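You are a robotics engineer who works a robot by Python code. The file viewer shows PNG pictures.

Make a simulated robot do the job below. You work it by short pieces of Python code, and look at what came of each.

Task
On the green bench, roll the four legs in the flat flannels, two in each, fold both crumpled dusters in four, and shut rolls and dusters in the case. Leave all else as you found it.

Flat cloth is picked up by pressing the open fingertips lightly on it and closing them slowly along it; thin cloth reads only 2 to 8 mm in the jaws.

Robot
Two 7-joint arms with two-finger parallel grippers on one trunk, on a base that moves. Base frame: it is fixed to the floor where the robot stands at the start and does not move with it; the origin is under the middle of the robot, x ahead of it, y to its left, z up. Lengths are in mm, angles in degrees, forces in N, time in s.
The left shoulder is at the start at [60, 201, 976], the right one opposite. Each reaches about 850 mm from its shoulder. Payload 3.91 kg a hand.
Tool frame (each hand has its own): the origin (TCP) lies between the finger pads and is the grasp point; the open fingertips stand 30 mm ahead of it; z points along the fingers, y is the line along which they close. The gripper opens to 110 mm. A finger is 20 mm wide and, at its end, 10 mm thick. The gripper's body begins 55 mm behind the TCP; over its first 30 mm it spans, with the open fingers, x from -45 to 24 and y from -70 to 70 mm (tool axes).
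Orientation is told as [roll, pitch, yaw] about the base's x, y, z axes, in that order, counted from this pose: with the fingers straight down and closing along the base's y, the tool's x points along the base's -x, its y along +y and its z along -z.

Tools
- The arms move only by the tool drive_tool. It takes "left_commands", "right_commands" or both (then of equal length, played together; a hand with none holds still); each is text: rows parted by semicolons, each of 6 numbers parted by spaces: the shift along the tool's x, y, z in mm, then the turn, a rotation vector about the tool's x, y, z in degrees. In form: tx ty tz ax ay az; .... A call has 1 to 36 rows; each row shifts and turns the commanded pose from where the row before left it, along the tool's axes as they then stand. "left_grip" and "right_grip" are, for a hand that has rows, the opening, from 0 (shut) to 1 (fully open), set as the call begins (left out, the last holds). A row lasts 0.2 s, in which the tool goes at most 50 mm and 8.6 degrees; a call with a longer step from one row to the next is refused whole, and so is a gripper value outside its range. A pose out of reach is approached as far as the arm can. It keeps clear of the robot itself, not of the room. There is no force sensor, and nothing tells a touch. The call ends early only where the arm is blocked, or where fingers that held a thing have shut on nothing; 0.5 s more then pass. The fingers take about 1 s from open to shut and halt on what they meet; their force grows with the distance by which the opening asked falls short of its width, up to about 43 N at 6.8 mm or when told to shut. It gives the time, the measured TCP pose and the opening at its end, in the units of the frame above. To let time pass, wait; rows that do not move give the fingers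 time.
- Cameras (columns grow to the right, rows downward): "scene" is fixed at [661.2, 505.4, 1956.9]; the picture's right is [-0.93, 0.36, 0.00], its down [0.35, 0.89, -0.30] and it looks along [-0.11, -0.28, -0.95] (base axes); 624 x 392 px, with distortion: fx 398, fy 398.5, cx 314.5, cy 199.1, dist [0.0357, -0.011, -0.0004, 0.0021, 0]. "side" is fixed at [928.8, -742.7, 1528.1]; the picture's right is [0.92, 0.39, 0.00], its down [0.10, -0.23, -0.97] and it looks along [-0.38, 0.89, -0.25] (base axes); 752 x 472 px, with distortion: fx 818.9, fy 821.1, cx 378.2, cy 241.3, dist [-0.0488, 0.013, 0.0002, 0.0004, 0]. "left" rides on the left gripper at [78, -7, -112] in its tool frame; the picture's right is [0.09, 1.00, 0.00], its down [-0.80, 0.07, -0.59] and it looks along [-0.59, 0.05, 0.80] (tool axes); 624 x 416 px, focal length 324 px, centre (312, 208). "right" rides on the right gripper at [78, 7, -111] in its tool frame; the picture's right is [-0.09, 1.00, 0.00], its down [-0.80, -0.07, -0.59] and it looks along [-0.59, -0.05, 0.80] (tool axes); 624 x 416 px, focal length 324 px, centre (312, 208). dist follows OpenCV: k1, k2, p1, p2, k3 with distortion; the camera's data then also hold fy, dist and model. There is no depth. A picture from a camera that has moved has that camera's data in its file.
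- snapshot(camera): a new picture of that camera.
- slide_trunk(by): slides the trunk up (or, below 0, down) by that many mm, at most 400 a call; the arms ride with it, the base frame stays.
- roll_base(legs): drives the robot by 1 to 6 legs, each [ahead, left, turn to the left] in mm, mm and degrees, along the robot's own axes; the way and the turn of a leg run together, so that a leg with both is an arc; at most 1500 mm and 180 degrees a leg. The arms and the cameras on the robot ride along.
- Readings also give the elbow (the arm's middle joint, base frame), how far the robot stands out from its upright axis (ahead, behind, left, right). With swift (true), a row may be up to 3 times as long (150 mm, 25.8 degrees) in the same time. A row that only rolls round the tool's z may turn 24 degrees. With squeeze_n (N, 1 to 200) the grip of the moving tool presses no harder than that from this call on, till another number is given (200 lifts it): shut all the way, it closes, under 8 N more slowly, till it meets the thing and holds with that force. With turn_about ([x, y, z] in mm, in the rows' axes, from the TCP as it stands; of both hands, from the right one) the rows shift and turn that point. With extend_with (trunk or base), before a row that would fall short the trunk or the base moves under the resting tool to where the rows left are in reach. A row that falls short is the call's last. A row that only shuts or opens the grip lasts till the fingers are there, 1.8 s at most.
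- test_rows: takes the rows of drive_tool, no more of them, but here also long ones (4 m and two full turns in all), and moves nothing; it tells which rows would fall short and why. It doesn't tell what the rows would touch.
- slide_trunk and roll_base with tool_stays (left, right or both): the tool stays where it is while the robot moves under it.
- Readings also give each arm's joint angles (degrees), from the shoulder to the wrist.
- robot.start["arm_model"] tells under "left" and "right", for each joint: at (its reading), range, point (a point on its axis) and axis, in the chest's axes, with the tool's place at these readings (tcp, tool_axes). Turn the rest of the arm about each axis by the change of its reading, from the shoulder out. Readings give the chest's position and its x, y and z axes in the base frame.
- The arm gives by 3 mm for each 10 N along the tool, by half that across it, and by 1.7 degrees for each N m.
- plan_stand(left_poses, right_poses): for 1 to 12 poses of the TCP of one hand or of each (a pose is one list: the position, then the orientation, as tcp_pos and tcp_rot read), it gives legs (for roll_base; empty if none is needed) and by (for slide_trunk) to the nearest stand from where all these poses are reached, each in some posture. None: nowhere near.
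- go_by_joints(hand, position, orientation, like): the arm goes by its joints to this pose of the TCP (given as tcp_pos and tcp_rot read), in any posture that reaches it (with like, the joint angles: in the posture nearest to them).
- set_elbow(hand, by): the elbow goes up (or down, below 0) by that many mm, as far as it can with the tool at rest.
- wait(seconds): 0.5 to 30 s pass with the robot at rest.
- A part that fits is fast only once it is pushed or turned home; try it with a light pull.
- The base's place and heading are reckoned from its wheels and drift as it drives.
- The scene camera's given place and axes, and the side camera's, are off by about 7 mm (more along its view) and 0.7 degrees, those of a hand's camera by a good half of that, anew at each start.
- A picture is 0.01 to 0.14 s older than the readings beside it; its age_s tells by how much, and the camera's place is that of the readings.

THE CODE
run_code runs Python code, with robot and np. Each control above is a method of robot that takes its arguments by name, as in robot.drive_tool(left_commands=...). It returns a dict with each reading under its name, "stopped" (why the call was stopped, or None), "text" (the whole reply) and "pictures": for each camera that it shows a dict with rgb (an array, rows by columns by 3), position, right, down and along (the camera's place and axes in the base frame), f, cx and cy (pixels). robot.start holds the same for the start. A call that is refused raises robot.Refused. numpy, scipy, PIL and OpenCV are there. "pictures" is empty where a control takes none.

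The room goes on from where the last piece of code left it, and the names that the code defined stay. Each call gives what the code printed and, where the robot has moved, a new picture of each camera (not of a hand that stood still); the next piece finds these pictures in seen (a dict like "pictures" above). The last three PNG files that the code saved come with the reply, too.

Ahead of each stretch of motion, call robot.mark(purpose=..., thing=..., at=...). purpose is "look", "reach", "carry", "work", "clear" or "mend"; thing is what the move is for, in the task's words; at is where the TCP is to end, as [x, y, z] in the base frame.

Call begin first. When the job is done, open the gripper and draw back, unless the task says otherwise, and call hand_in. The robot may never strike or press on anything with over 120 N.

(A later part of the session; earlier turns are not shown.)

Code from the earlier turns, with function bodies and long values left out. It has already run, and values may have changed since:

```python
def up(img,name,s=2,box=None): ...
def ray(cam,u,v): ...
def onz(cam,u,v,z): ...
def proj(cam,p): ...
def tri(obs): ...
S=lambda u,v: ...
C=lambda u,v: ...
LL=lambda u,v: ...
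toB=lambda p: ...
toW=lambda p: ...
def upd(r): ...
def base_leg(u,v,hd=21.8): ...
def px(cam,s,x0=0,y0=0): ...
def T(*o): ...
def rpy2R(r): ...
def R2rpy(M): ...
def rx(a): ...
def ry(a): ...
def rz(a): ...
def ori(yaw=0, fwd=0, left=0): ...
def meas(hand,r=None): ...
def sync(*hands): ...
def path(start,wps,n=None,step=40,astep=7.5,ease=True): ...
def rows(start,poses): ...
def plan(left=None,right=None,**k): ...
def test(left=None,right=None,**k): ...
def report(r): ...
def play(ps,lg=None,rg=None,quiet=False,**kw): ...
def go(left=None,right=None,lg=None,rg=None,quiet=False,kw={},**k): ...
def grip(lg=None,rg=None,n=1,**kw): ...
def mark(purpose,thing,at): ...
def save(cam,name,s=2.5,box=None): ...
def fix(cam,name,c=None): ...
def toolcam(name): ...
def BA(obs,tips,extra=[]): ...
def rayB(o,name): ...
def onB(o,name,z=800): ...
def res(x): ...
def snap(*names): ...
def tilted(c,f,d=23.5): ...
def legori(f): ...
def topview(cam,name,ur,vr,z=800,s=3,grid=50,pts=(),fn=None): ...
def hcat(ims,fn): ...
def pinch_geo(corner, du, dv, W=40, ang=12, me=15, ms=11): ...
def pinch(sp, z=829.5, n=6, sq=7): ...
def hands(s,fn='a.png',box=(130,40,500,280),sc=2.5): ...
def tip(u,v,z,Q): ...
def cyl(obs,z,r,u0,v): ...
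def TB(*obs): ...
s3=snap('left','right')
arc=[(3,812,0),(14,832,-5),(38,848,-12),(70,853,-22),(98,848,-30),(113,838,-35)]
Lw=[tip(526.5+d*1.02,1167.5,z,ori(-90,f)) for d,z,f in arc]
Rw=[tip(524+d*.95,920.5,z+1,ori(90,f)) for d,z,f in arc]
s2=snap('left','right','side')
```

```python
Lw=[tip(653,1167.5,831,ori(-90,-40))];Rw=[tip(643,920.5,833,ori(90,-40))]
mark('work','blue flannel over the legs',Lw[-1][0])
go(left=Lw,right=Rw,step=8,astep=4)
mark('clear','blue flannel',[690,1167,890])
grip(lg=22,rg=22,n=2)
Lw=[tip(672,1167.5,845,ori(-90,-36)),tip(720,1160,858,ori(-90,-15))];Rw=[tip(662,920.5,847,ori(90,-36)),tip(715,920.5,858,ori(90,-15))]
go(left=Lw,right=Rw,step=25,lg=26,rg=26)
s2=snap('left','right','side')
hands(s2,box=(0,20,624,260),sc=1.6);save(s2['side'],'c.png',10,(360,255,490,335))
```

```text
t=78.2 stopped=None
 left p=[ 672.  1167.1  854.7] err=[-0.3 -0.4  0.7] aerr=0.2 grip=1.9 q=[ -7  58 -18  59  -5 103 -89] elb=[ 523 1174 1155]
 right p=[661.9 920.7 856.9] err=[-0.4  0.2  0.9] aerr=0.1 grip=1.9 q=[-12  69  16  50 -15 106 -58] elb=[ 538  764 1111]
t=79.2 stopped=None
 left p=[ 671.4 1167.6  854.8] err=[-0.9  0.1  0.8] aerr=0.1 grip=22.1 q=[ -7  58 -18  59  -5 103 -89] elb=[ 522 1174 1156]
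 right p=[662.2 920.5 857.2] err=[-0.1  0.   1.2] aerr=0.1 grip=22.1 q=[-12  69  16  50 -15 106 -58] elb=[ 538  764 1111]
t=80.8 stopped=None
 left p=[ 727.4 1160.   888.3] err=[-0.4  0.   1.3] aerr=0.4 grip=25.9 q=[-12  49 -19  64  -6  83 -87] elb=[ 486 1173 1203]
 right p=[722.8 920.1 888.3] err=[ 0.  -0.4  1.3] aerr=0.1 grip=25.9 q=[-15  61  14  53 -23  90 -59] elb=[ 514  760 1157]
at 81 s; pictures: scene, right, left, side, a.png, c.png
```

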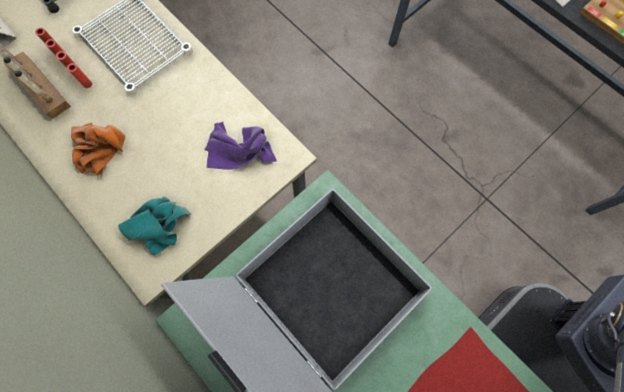

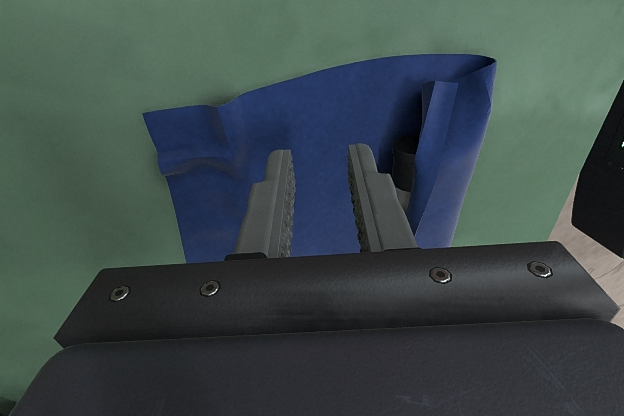

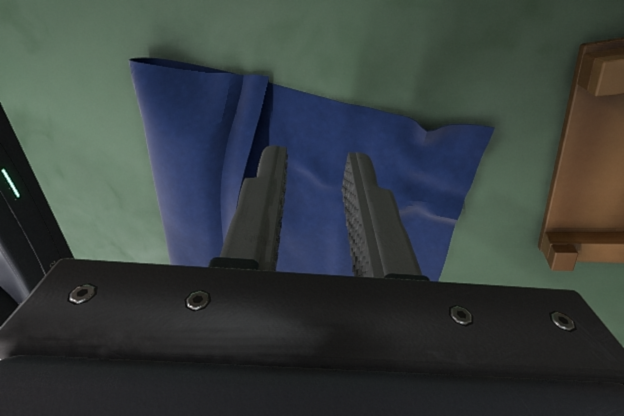

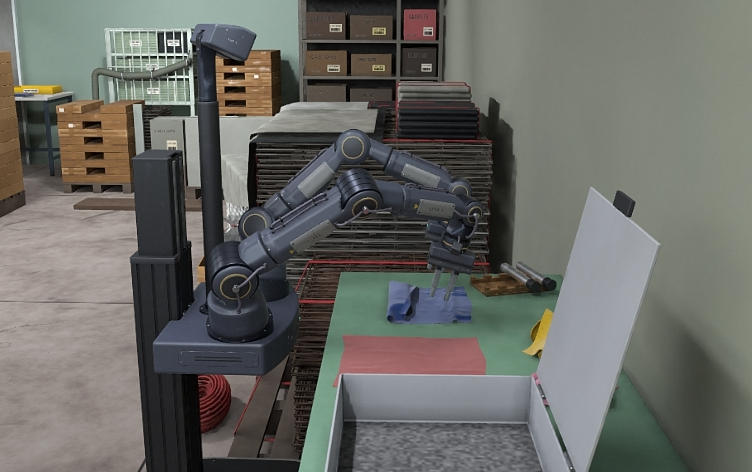

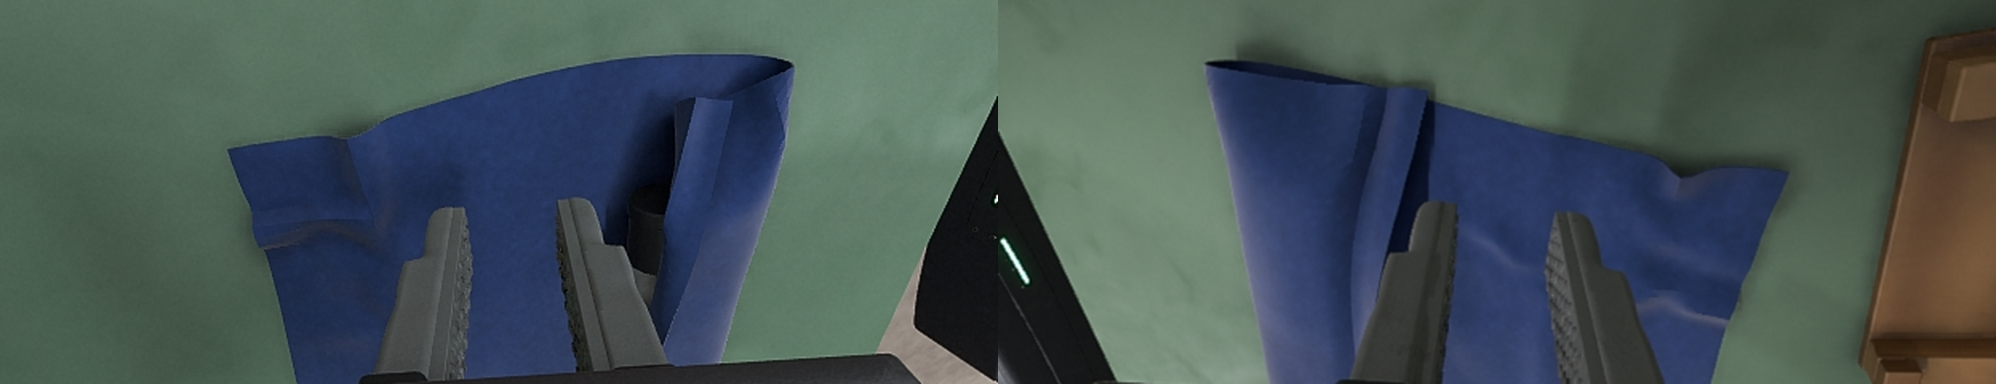

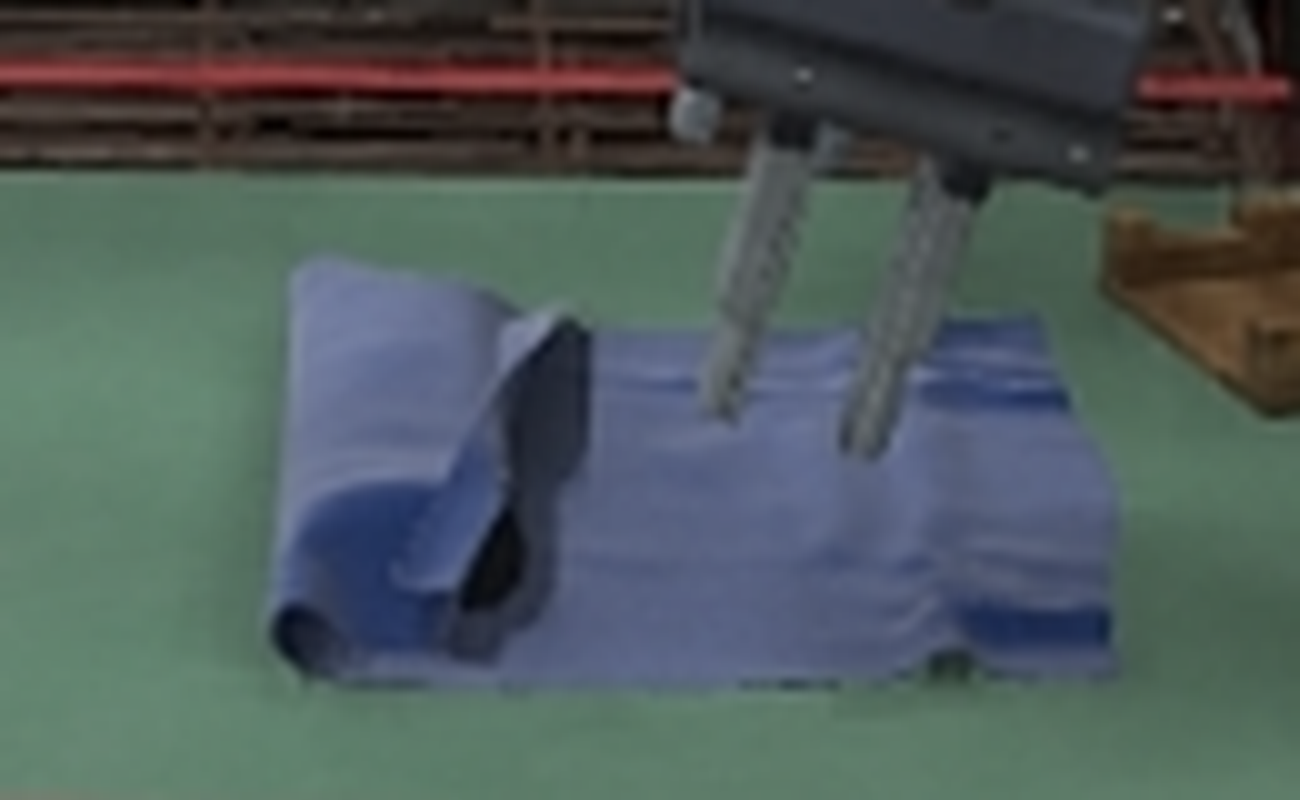

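```python
hcat([topview(s2['left'],'left',(570,840),(1020,1220),z=801.5,s=4,grid=20),topview(s2['right'],'right',(570,840),(870,1070),z=801.5,s=4,grid=20)],'b.png')
```

```text
at 81 s; pictures: b.png
```

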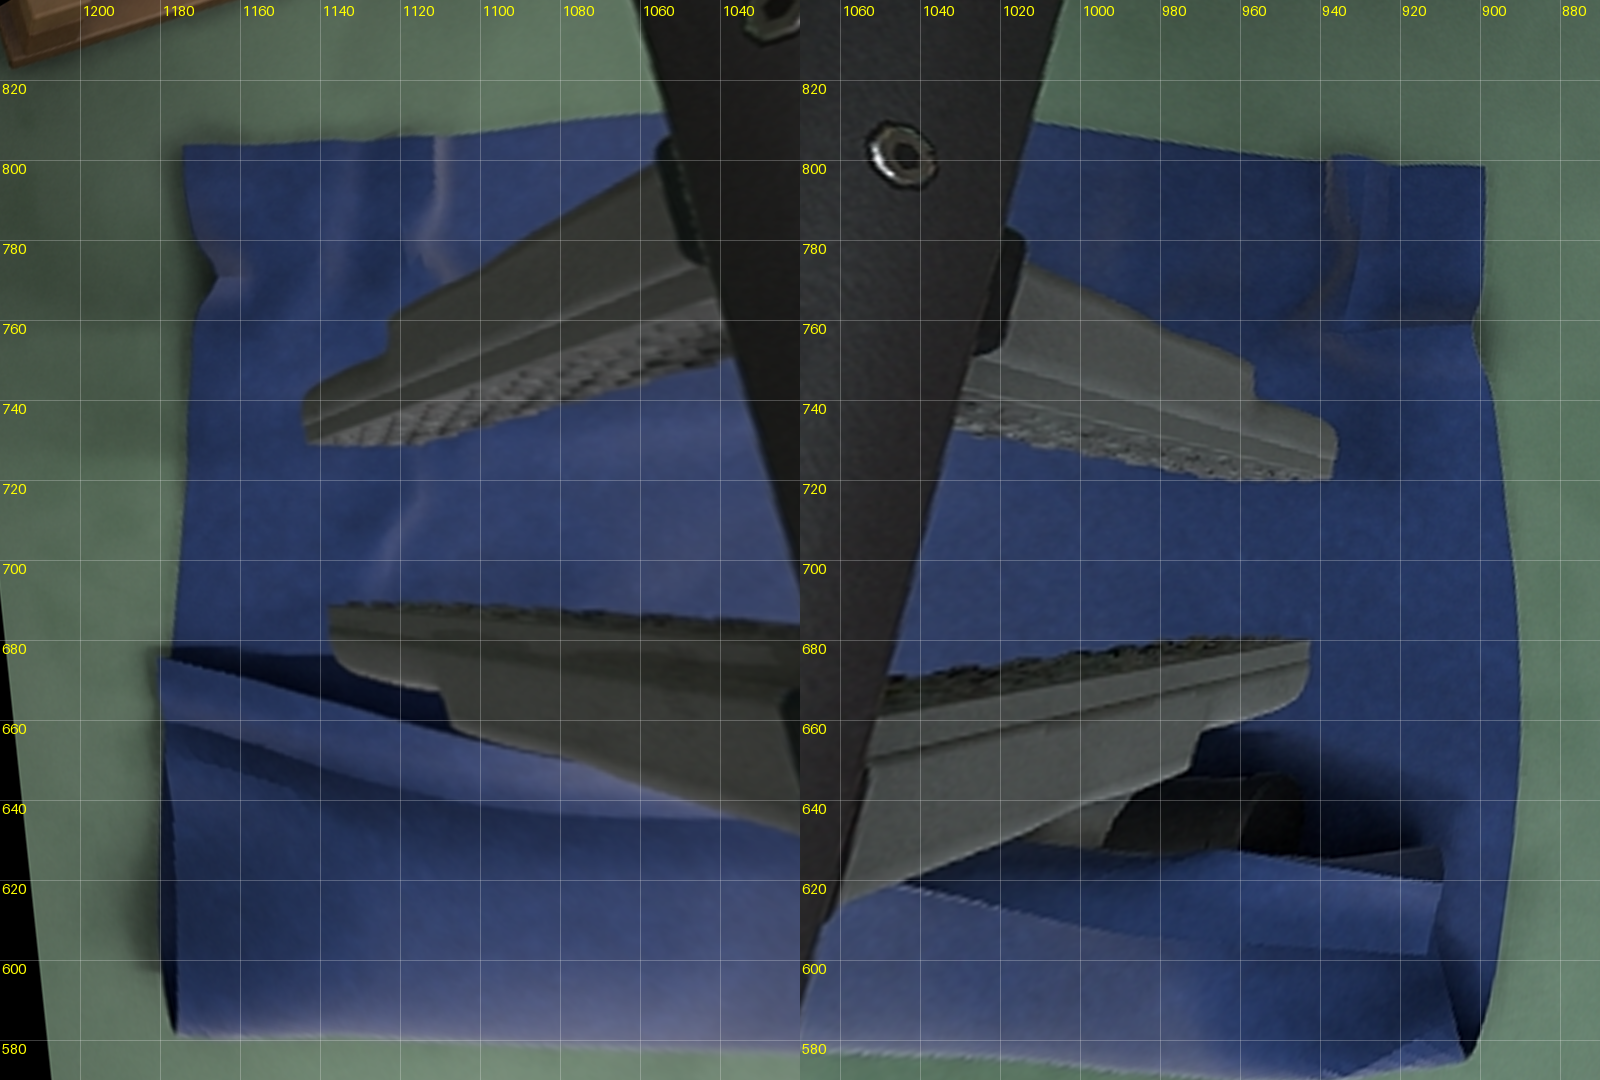

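```python
Lw=[tip(775,1153,828,ori(-90,0)),tip(785.5,1152,812,ori(-90)),tip(785.5,1152,799.8,ori(-90))];Rw=[tip(770,917,828,ori(90)),tip(780.5,916,812,ori(90)),tip(780.5,916,799.5,ori(90))]
mark('reach','blue flannel far corners',Lw[-1][0])
go(left=Lw,right=Rw,step=20)
s3=snap('left','right');hands(s3,'a.png',box=(200,70,440,230),sc=4)
mark('work','blue flannel far corners',[778,1152,830])
pinch({'left':[-7,0],'right':[-7,0]},z=829.7,n=3,sq=15)
s3=snap('left','right');hands(s3,'b.png',box=(200,70,440,230),sc=4)
```

```text
t=82.4 stopped=None
 left p=[ 785.4 1151.7  831.5] err=[-0.1 -0.3  1.7] aerr=0.2 grip=25.9 q=[-10  54 -18  65  -6  63 -86] elb=[ 506 1168 1181]
 right p=[780.  915.4 831.8] err=[-0.5 -0.6  2.3] aerr=0.2 grip=25.9 q=[-14  64  11  55 -30  71 -59] elb=[ 524  763 1140]
t=85.1 stopped=None
 left p=[ 778.9 1152.   831.5] err=[0.4 0.  1.8] aerr=0.4 grip=1.9 q=[-11  53 -18  67  -6  61 -86] elb=[ 501 1170 1187]
 right p=[773.8 915.6 831.8] err=[ 0.3 -0.4  2.1] aerr=0.1 grip=1.9 q=[-14  63  10  57 -30  70 -58] elb=[ 521  761 1145]
at 85 s; pictures: scene, right, left, side, a.png, b.png
```

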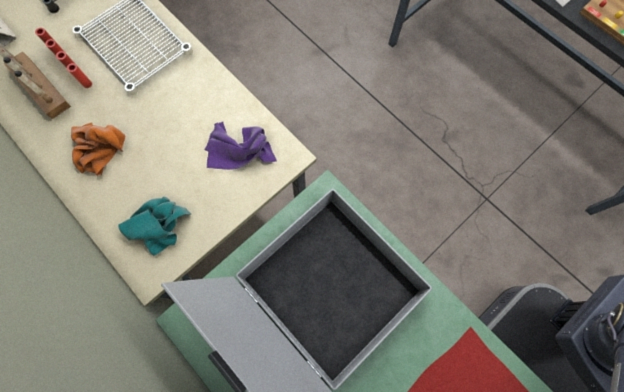

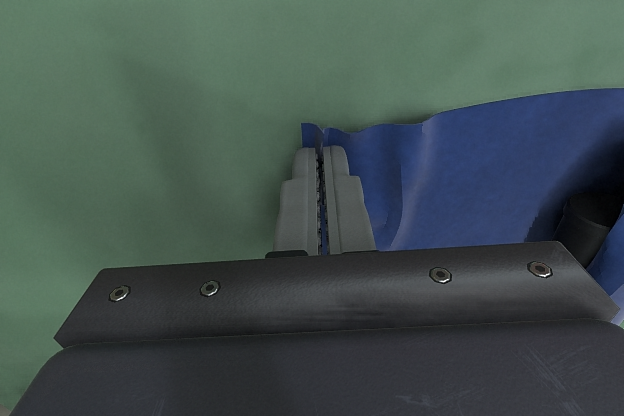

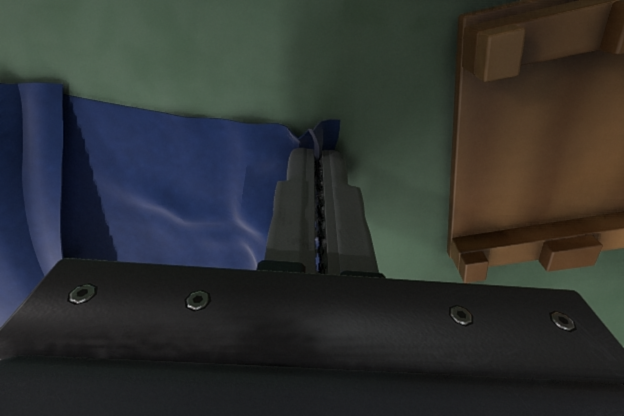

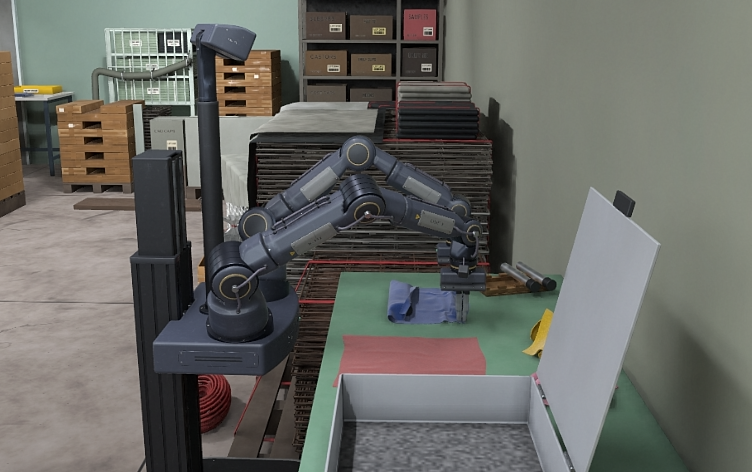

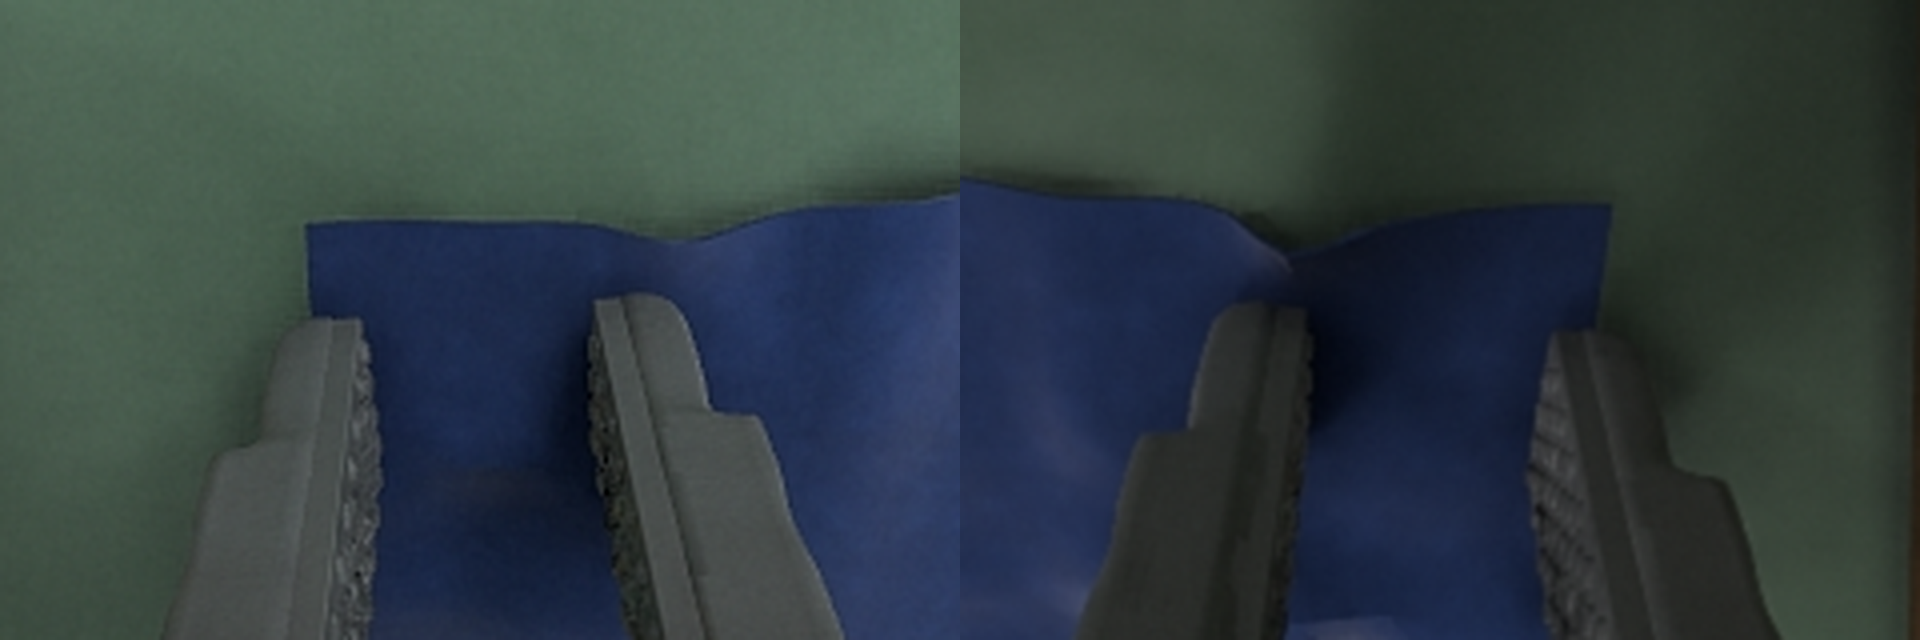

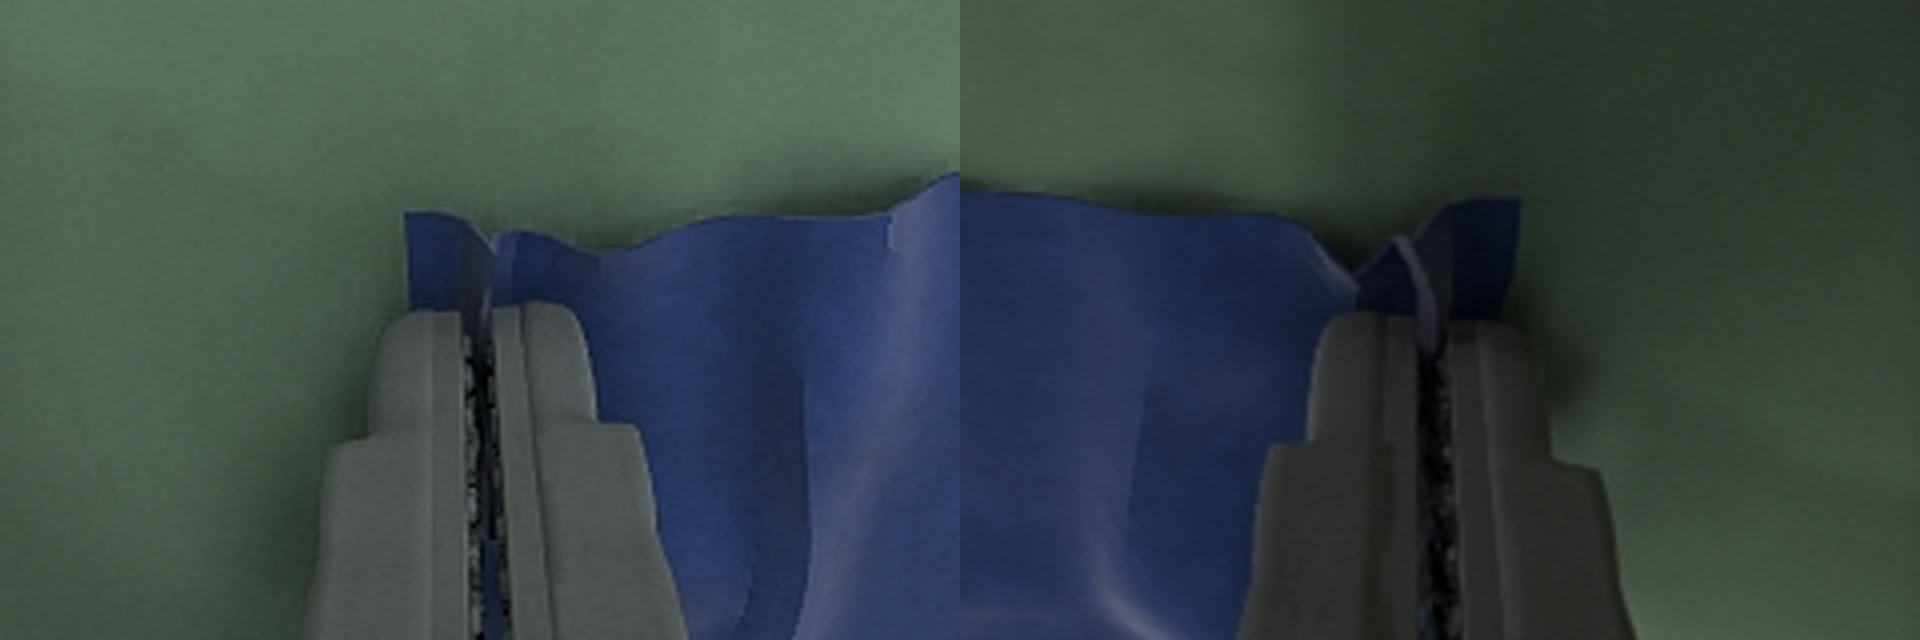

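```python
arc=[(770,822,0),(755,853,3),(728,882,7),(694,903,11),(655,912,15),(618,905,19),(589,885,22),(570,857,25),(563,833,25),(567,816,25)]
Lw=[tip(u+2,1152,z,ori(-90,f)) for u,z,f in arc];Rw=[tip(u-2,916,z,ori(90,f)) for u,z,f in arc]
print(test(left=Lw,right=Rw,step=25,astep=5))
mark('work','blue flannel round the legs',Lw[-1][0])
go(left=Lw,right=Rw,step=25,astep=5)
s2=snap('left','right','side')
hands(s2,box=(0,20,624,260),sc=1.6);save(s2['side'],'c.png',10,(340,255,470,335))
```

```text
every row is in reach
t=88.6 stopped=None
 left p=[ 555.9 1151.8  843.5] err=[-0.4 -0.2  0.3] aerr=0.1 grip=1.9 q=[-42  19 -43 137 -65   8 -27] elb=[ 320 1189 1302]
 right p=[551.3 915.8 844.3] err=[-1.  -0.2  1.1] aerr=0.4 grip=1.9 q=[-40  33  -2 126 -71  31   8] elb=[ 370  759 1283]
at 89 s; pictures: scene, right, left, side, a.png, c.png
```

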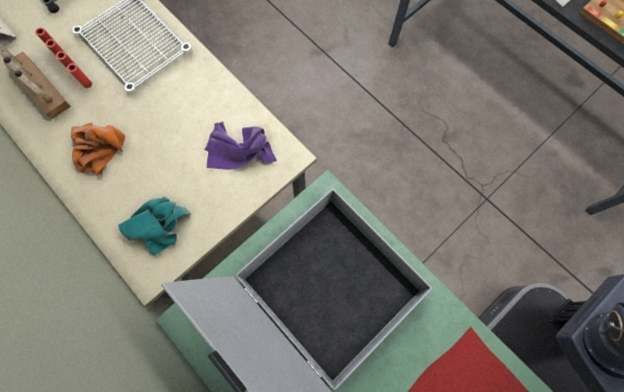

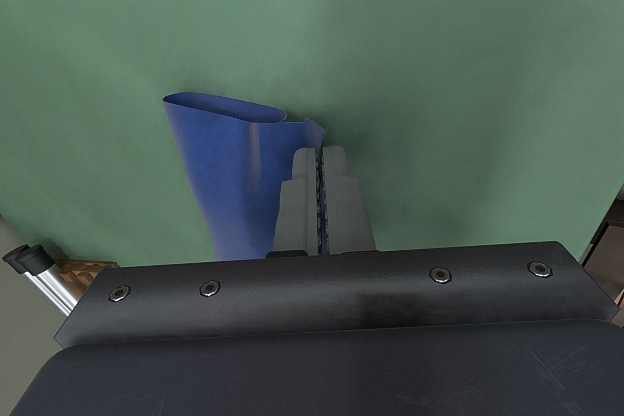

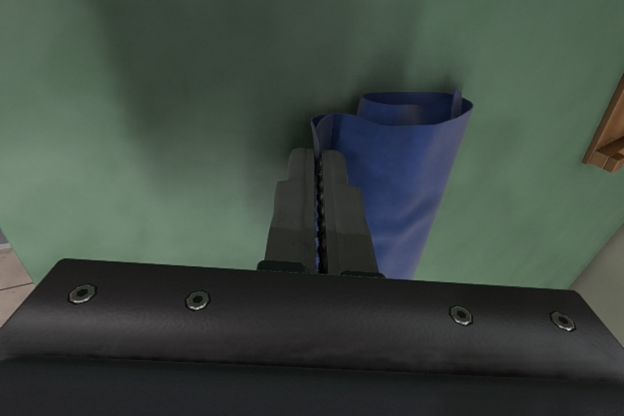

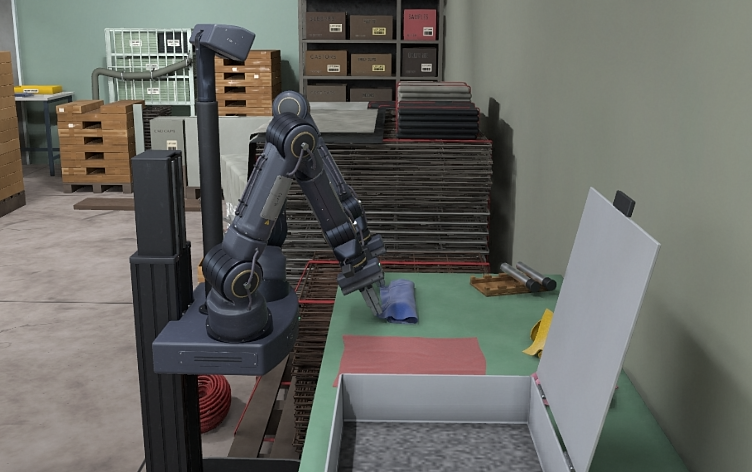

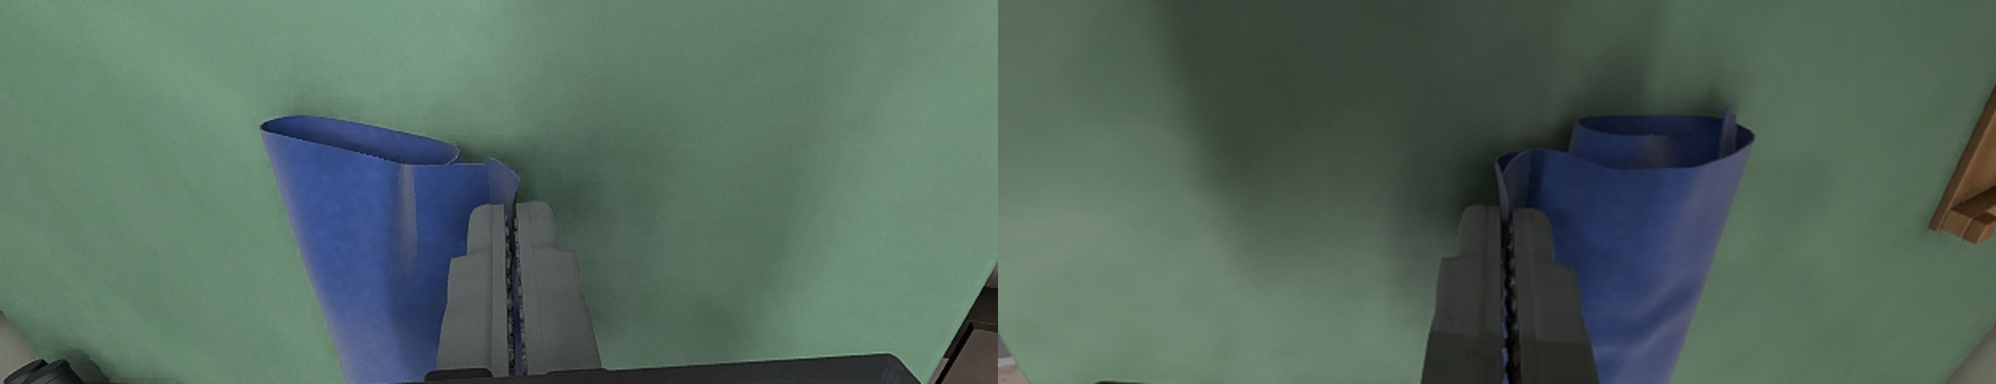

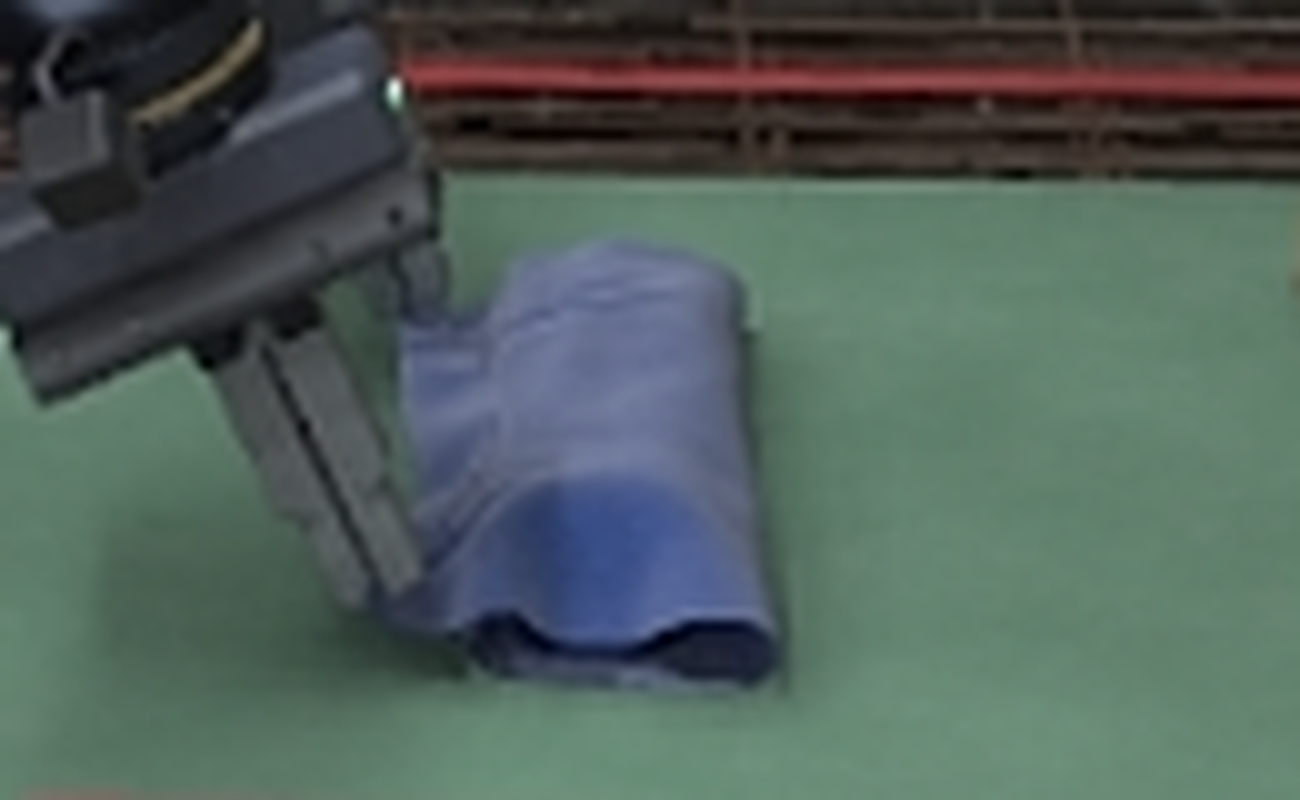

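```python
Lw=[tip(557,1152,810,ori(-90,25))];Rw=[tip(553,916,810,ori(90,25))]
mark('work','blue flannel round the legs',Lw[-1][0])
go(left=Lw,right=Rw,step=8,astep=4)
mark('clear','blue flannel',[560,1152,890])
grip(lg=20,rg=20,n=2)
Lw=[tip(543,1152,835,ori(-90,20)),tip(570,1120,880,ori(-90,8))];Rw=[tip(540,916,835,ori(90,20)),tip(570,880,880,ori(90,8))]
go(left=Lw,right=Rw,step=25,quiet=True)
mark('reach','blue roll',[615,1037,920])
go(left=[tip(615,1040,890,ori(-90))],right=[tip(590,800,900,ori(90,0,15))],lg=100,rg=100)
s2=snap('left','right','side')
hcat([topview(s2['left'],'left',(500,720),(900,1200),z=815,s=3,grid=20),topview(s2['right'],'right',(500,720),(850,1150),z=815,s=3,grid=20)],'b.png');save(s2['side'],'c.png',10,(340,255,470,335))
```

```text
t=89.8 stopped=None
 left p=[ 544.  1151.6  837.9] err=[-0.3 -0.4  0.7] aerr=0.1 grip=1.9 q=[-49  22 -52 140 -70   3 -21] elb=[ 319 1168 1304]
 right p=[540.4 915.7 837.8] err=[ 0.1 -0.3  0.6] aerr=0.4 grip=1.9 q=[-41  33  -3 128 -74  30  13] elb=[ 368  764 1283]
t=90.7 stopped=None
 left p=[ 544.4 1152.2  837.6] err=[0.1 0.2 0.4] aerr=0.1 grip=19.8 q=[-49  22 -51 140 -70   3 -22] elb=[ 319 1170 1304]
 right p=[539.8 916.  838.4] err=[-0.6 -0.   1.2] aerr=0.4 grip=19.8 q=[-41  33  -2 128 -73  30  12] elb=[ 368  764 1284]
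t=94.2 stopped=None
 left p=[ 614.9 1039.8  920.1] err=[-0.1 -0.2  0.1] aerr=0.4 grip=100.2 q=[-33  29 -15 100 -14  60 -62] elb=[ 375 1165 1284]
 right p=[589.5 791.7 930.5] err=[-0.5 -0.5  1.5] aerr=0.2 grip=99.8 q=[  4  19  15 106 -12  57 -75] elb=[ 333  629 1274]
at 94 s; pictures: scene, right, left, side, b.png, c.png
```

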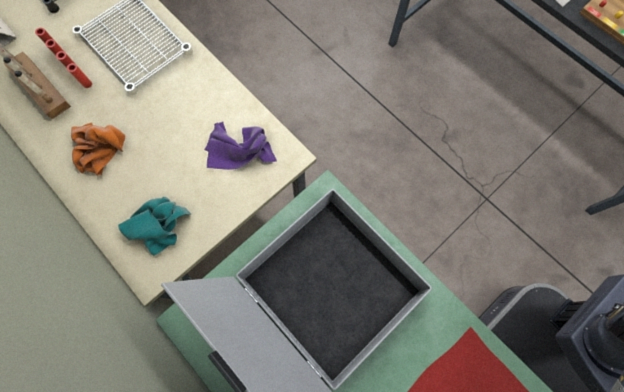

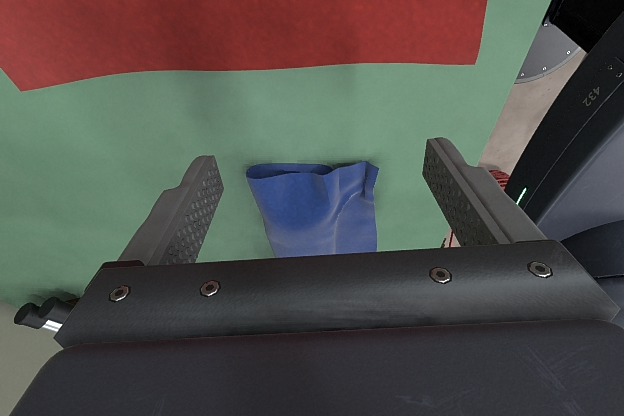

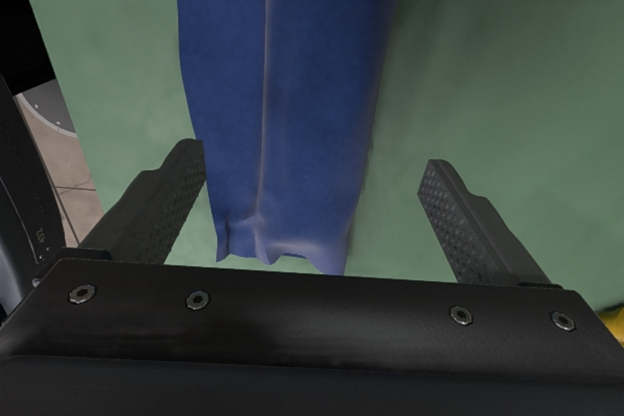

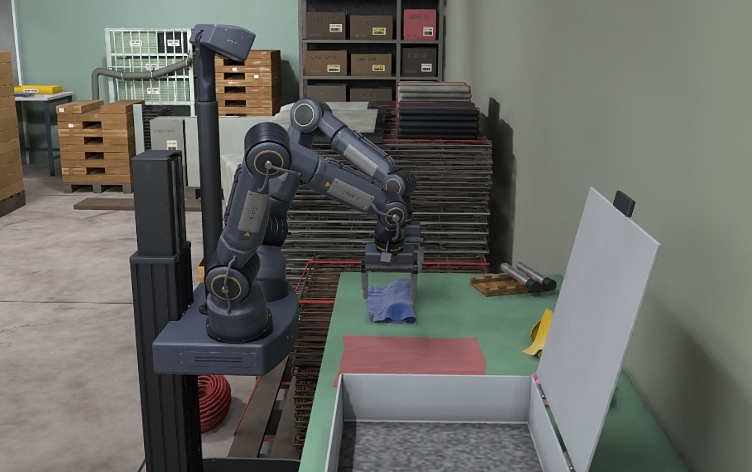

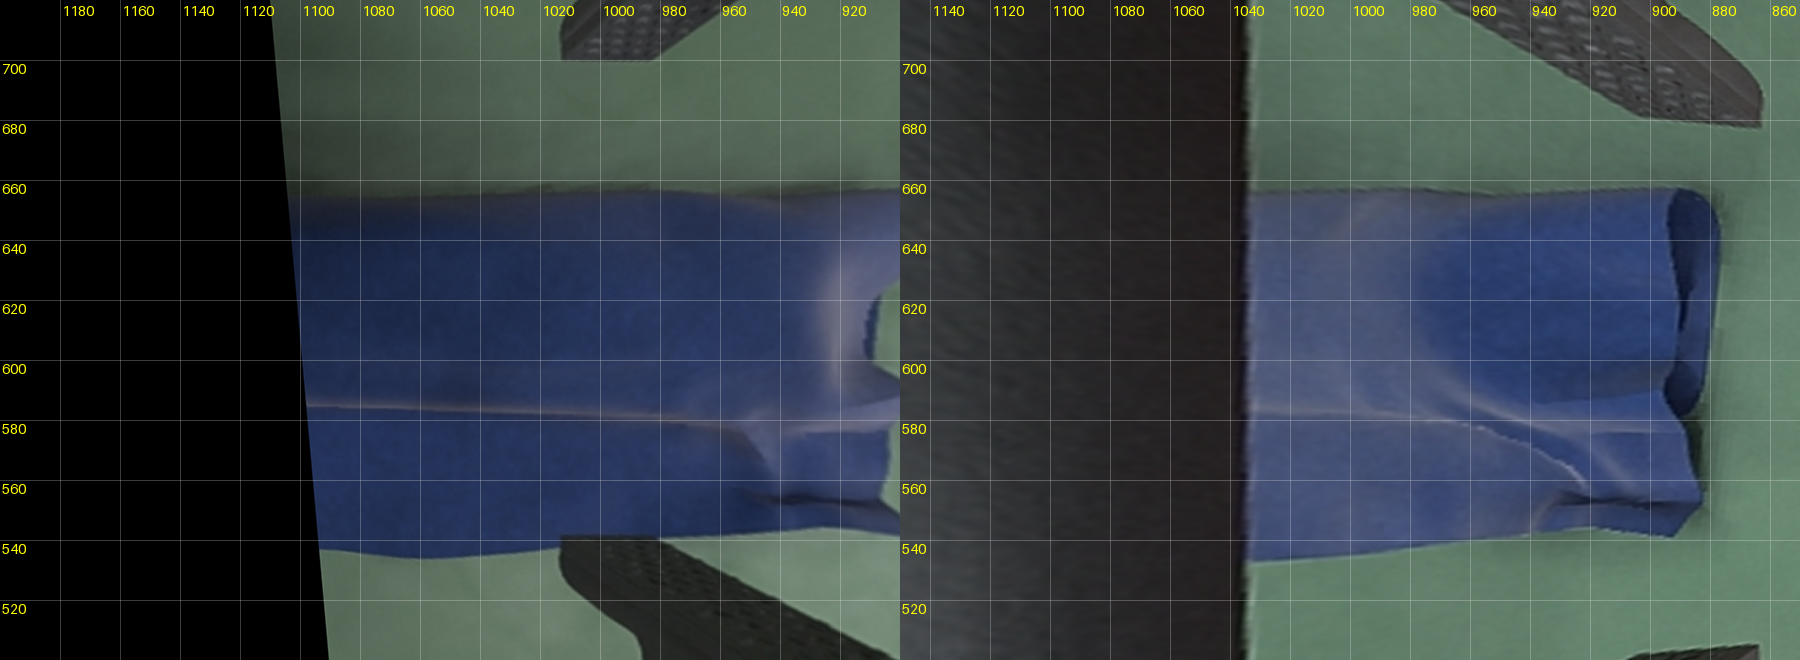

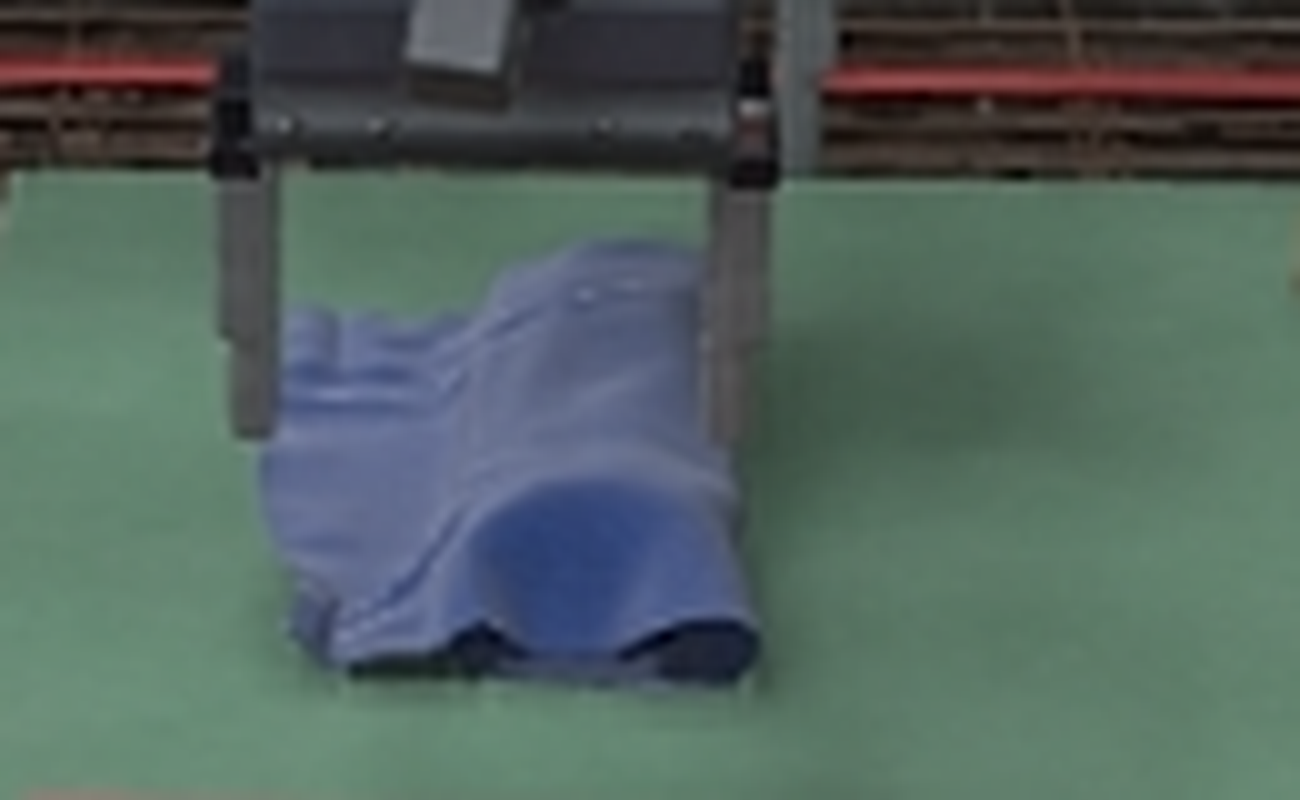

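```python
mark('reach','blue roll',[620,1038,834])
go(left=[tip(620,1038,840,ori(-91)),tip(620,1038,803.5,None or ori(-91))],lg=92,step=30)
r=grip(lg=0,n=2,squeeze_n=20)
s2=snap('left','right','side')
hands(s2,box=(100,0,520,260),sc=2.4);save(s2['side'],'c.png',10,(340,255,470,335))
```

```text
t=95.8 stopped=None
 left p=[ 619.6 1038.3  833.3] err=[-0.4  0.3 -0.2] aerr=0.2 grip=91.2 q=[-28  39 -14 104 -14  45 -63] elb=[ 422 1144 1258]
 right p=[589.8 791.7 930. ] err=[-0.2 -0.5  1. ] aerr=0.1 grip=99.8 q=[  4  19  15 106 -12  57 -75] elb=[ 333  629 1274]
t=98.4 stopped=None
 left p=[ 619.8 1038.2  833.7] err=[-0.2  0.2  0.2] aerr=0.1 grip=55.7 q=[-28  39 -14 104 -14  46 -63] elb=[ 422 1144 1259]
 right p=[589.7 791.6 929.9] err=[-0.3 -0.6  0.9] aerr=0.1 grip=99.8 q=[  4  19  15 106 -12  57 -75] elb=[ 334  629 1274]
at 98 s; pictures: scene, left, side, c.png
```

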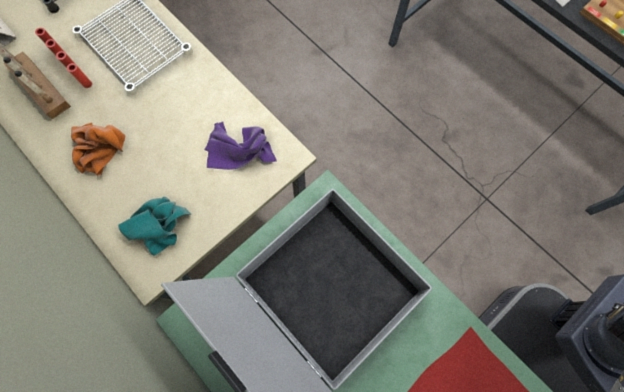

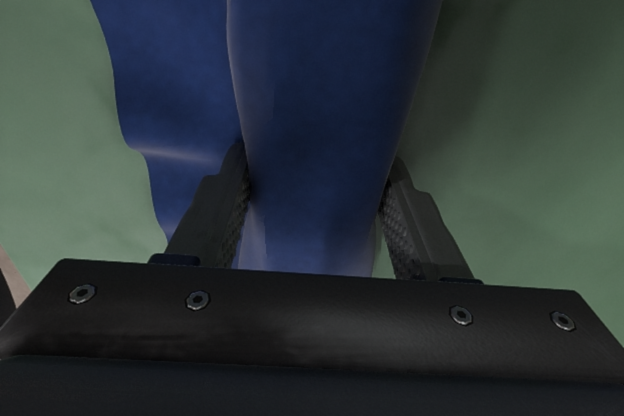

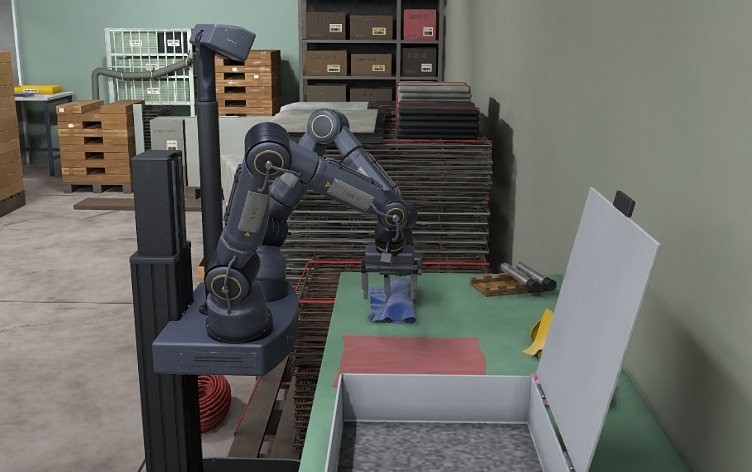

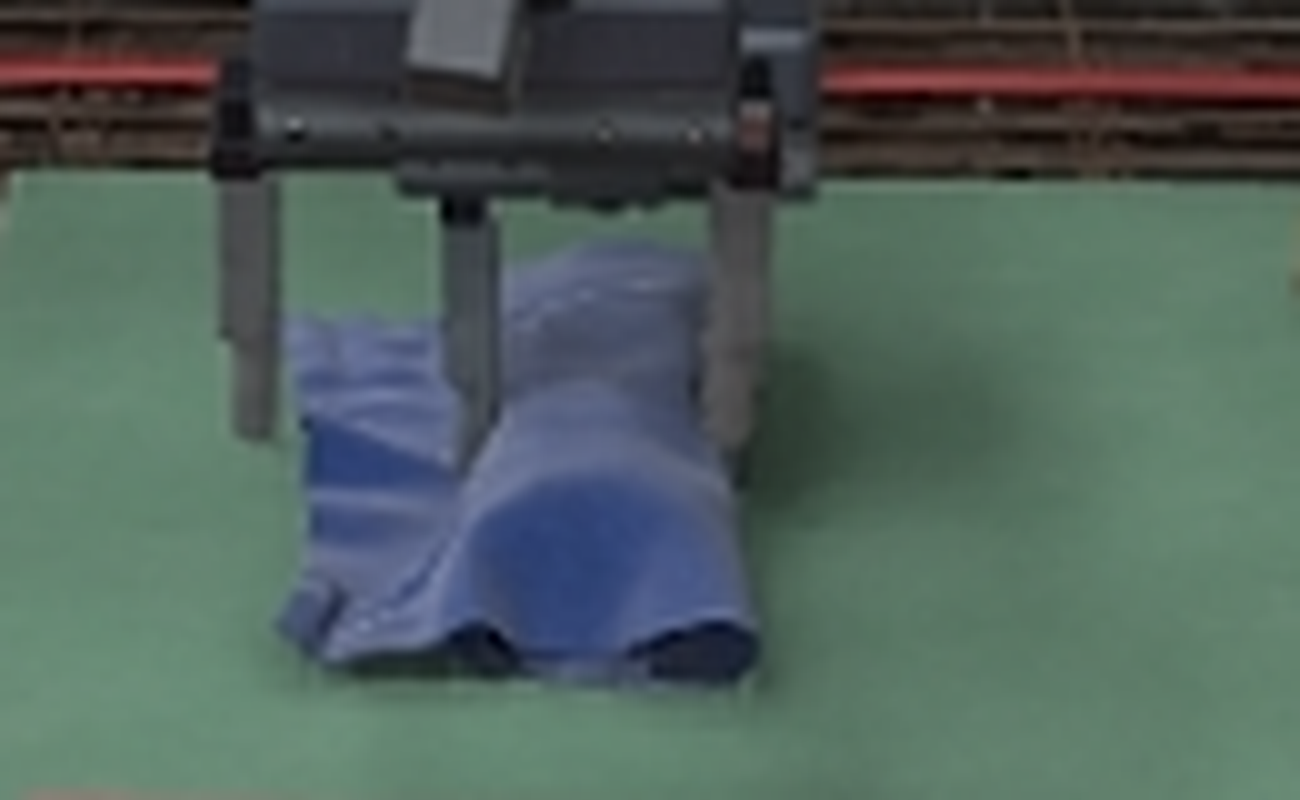

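```python
Lw=[tip(620,1038,825,ori(-91)),tip(630,1042,868,ori(-91,25))]
mark('work','blue roll',Lw[-1][0])
go(left=Lw,step=18,astep=6)
s2=snap('left','right','side')
hands(s2,box=(100,0,520,260),sc=2.4);save(s2['side'],'c.png',10,(340,255,470,335))
```

```text
t=100.3 stopped=None
 left p=[ 616.7 1041.6  895.8] err=[-0.6 -0.4  0.6] aerr=0.3 grip=55.7 q=[-51  26 -32 120 -35  25 -40] elb=[ 331 1145 1301]
 right p=[589.5 791.4 930.1] err=[-0.5 -0.9  1.1] aerr=0.0 grip=99.8 q=[  4  19  15 106 -12  57 -75] elb=[ 334  629 1274]
at 101 s; pictures: scene, left, side, c.png
```

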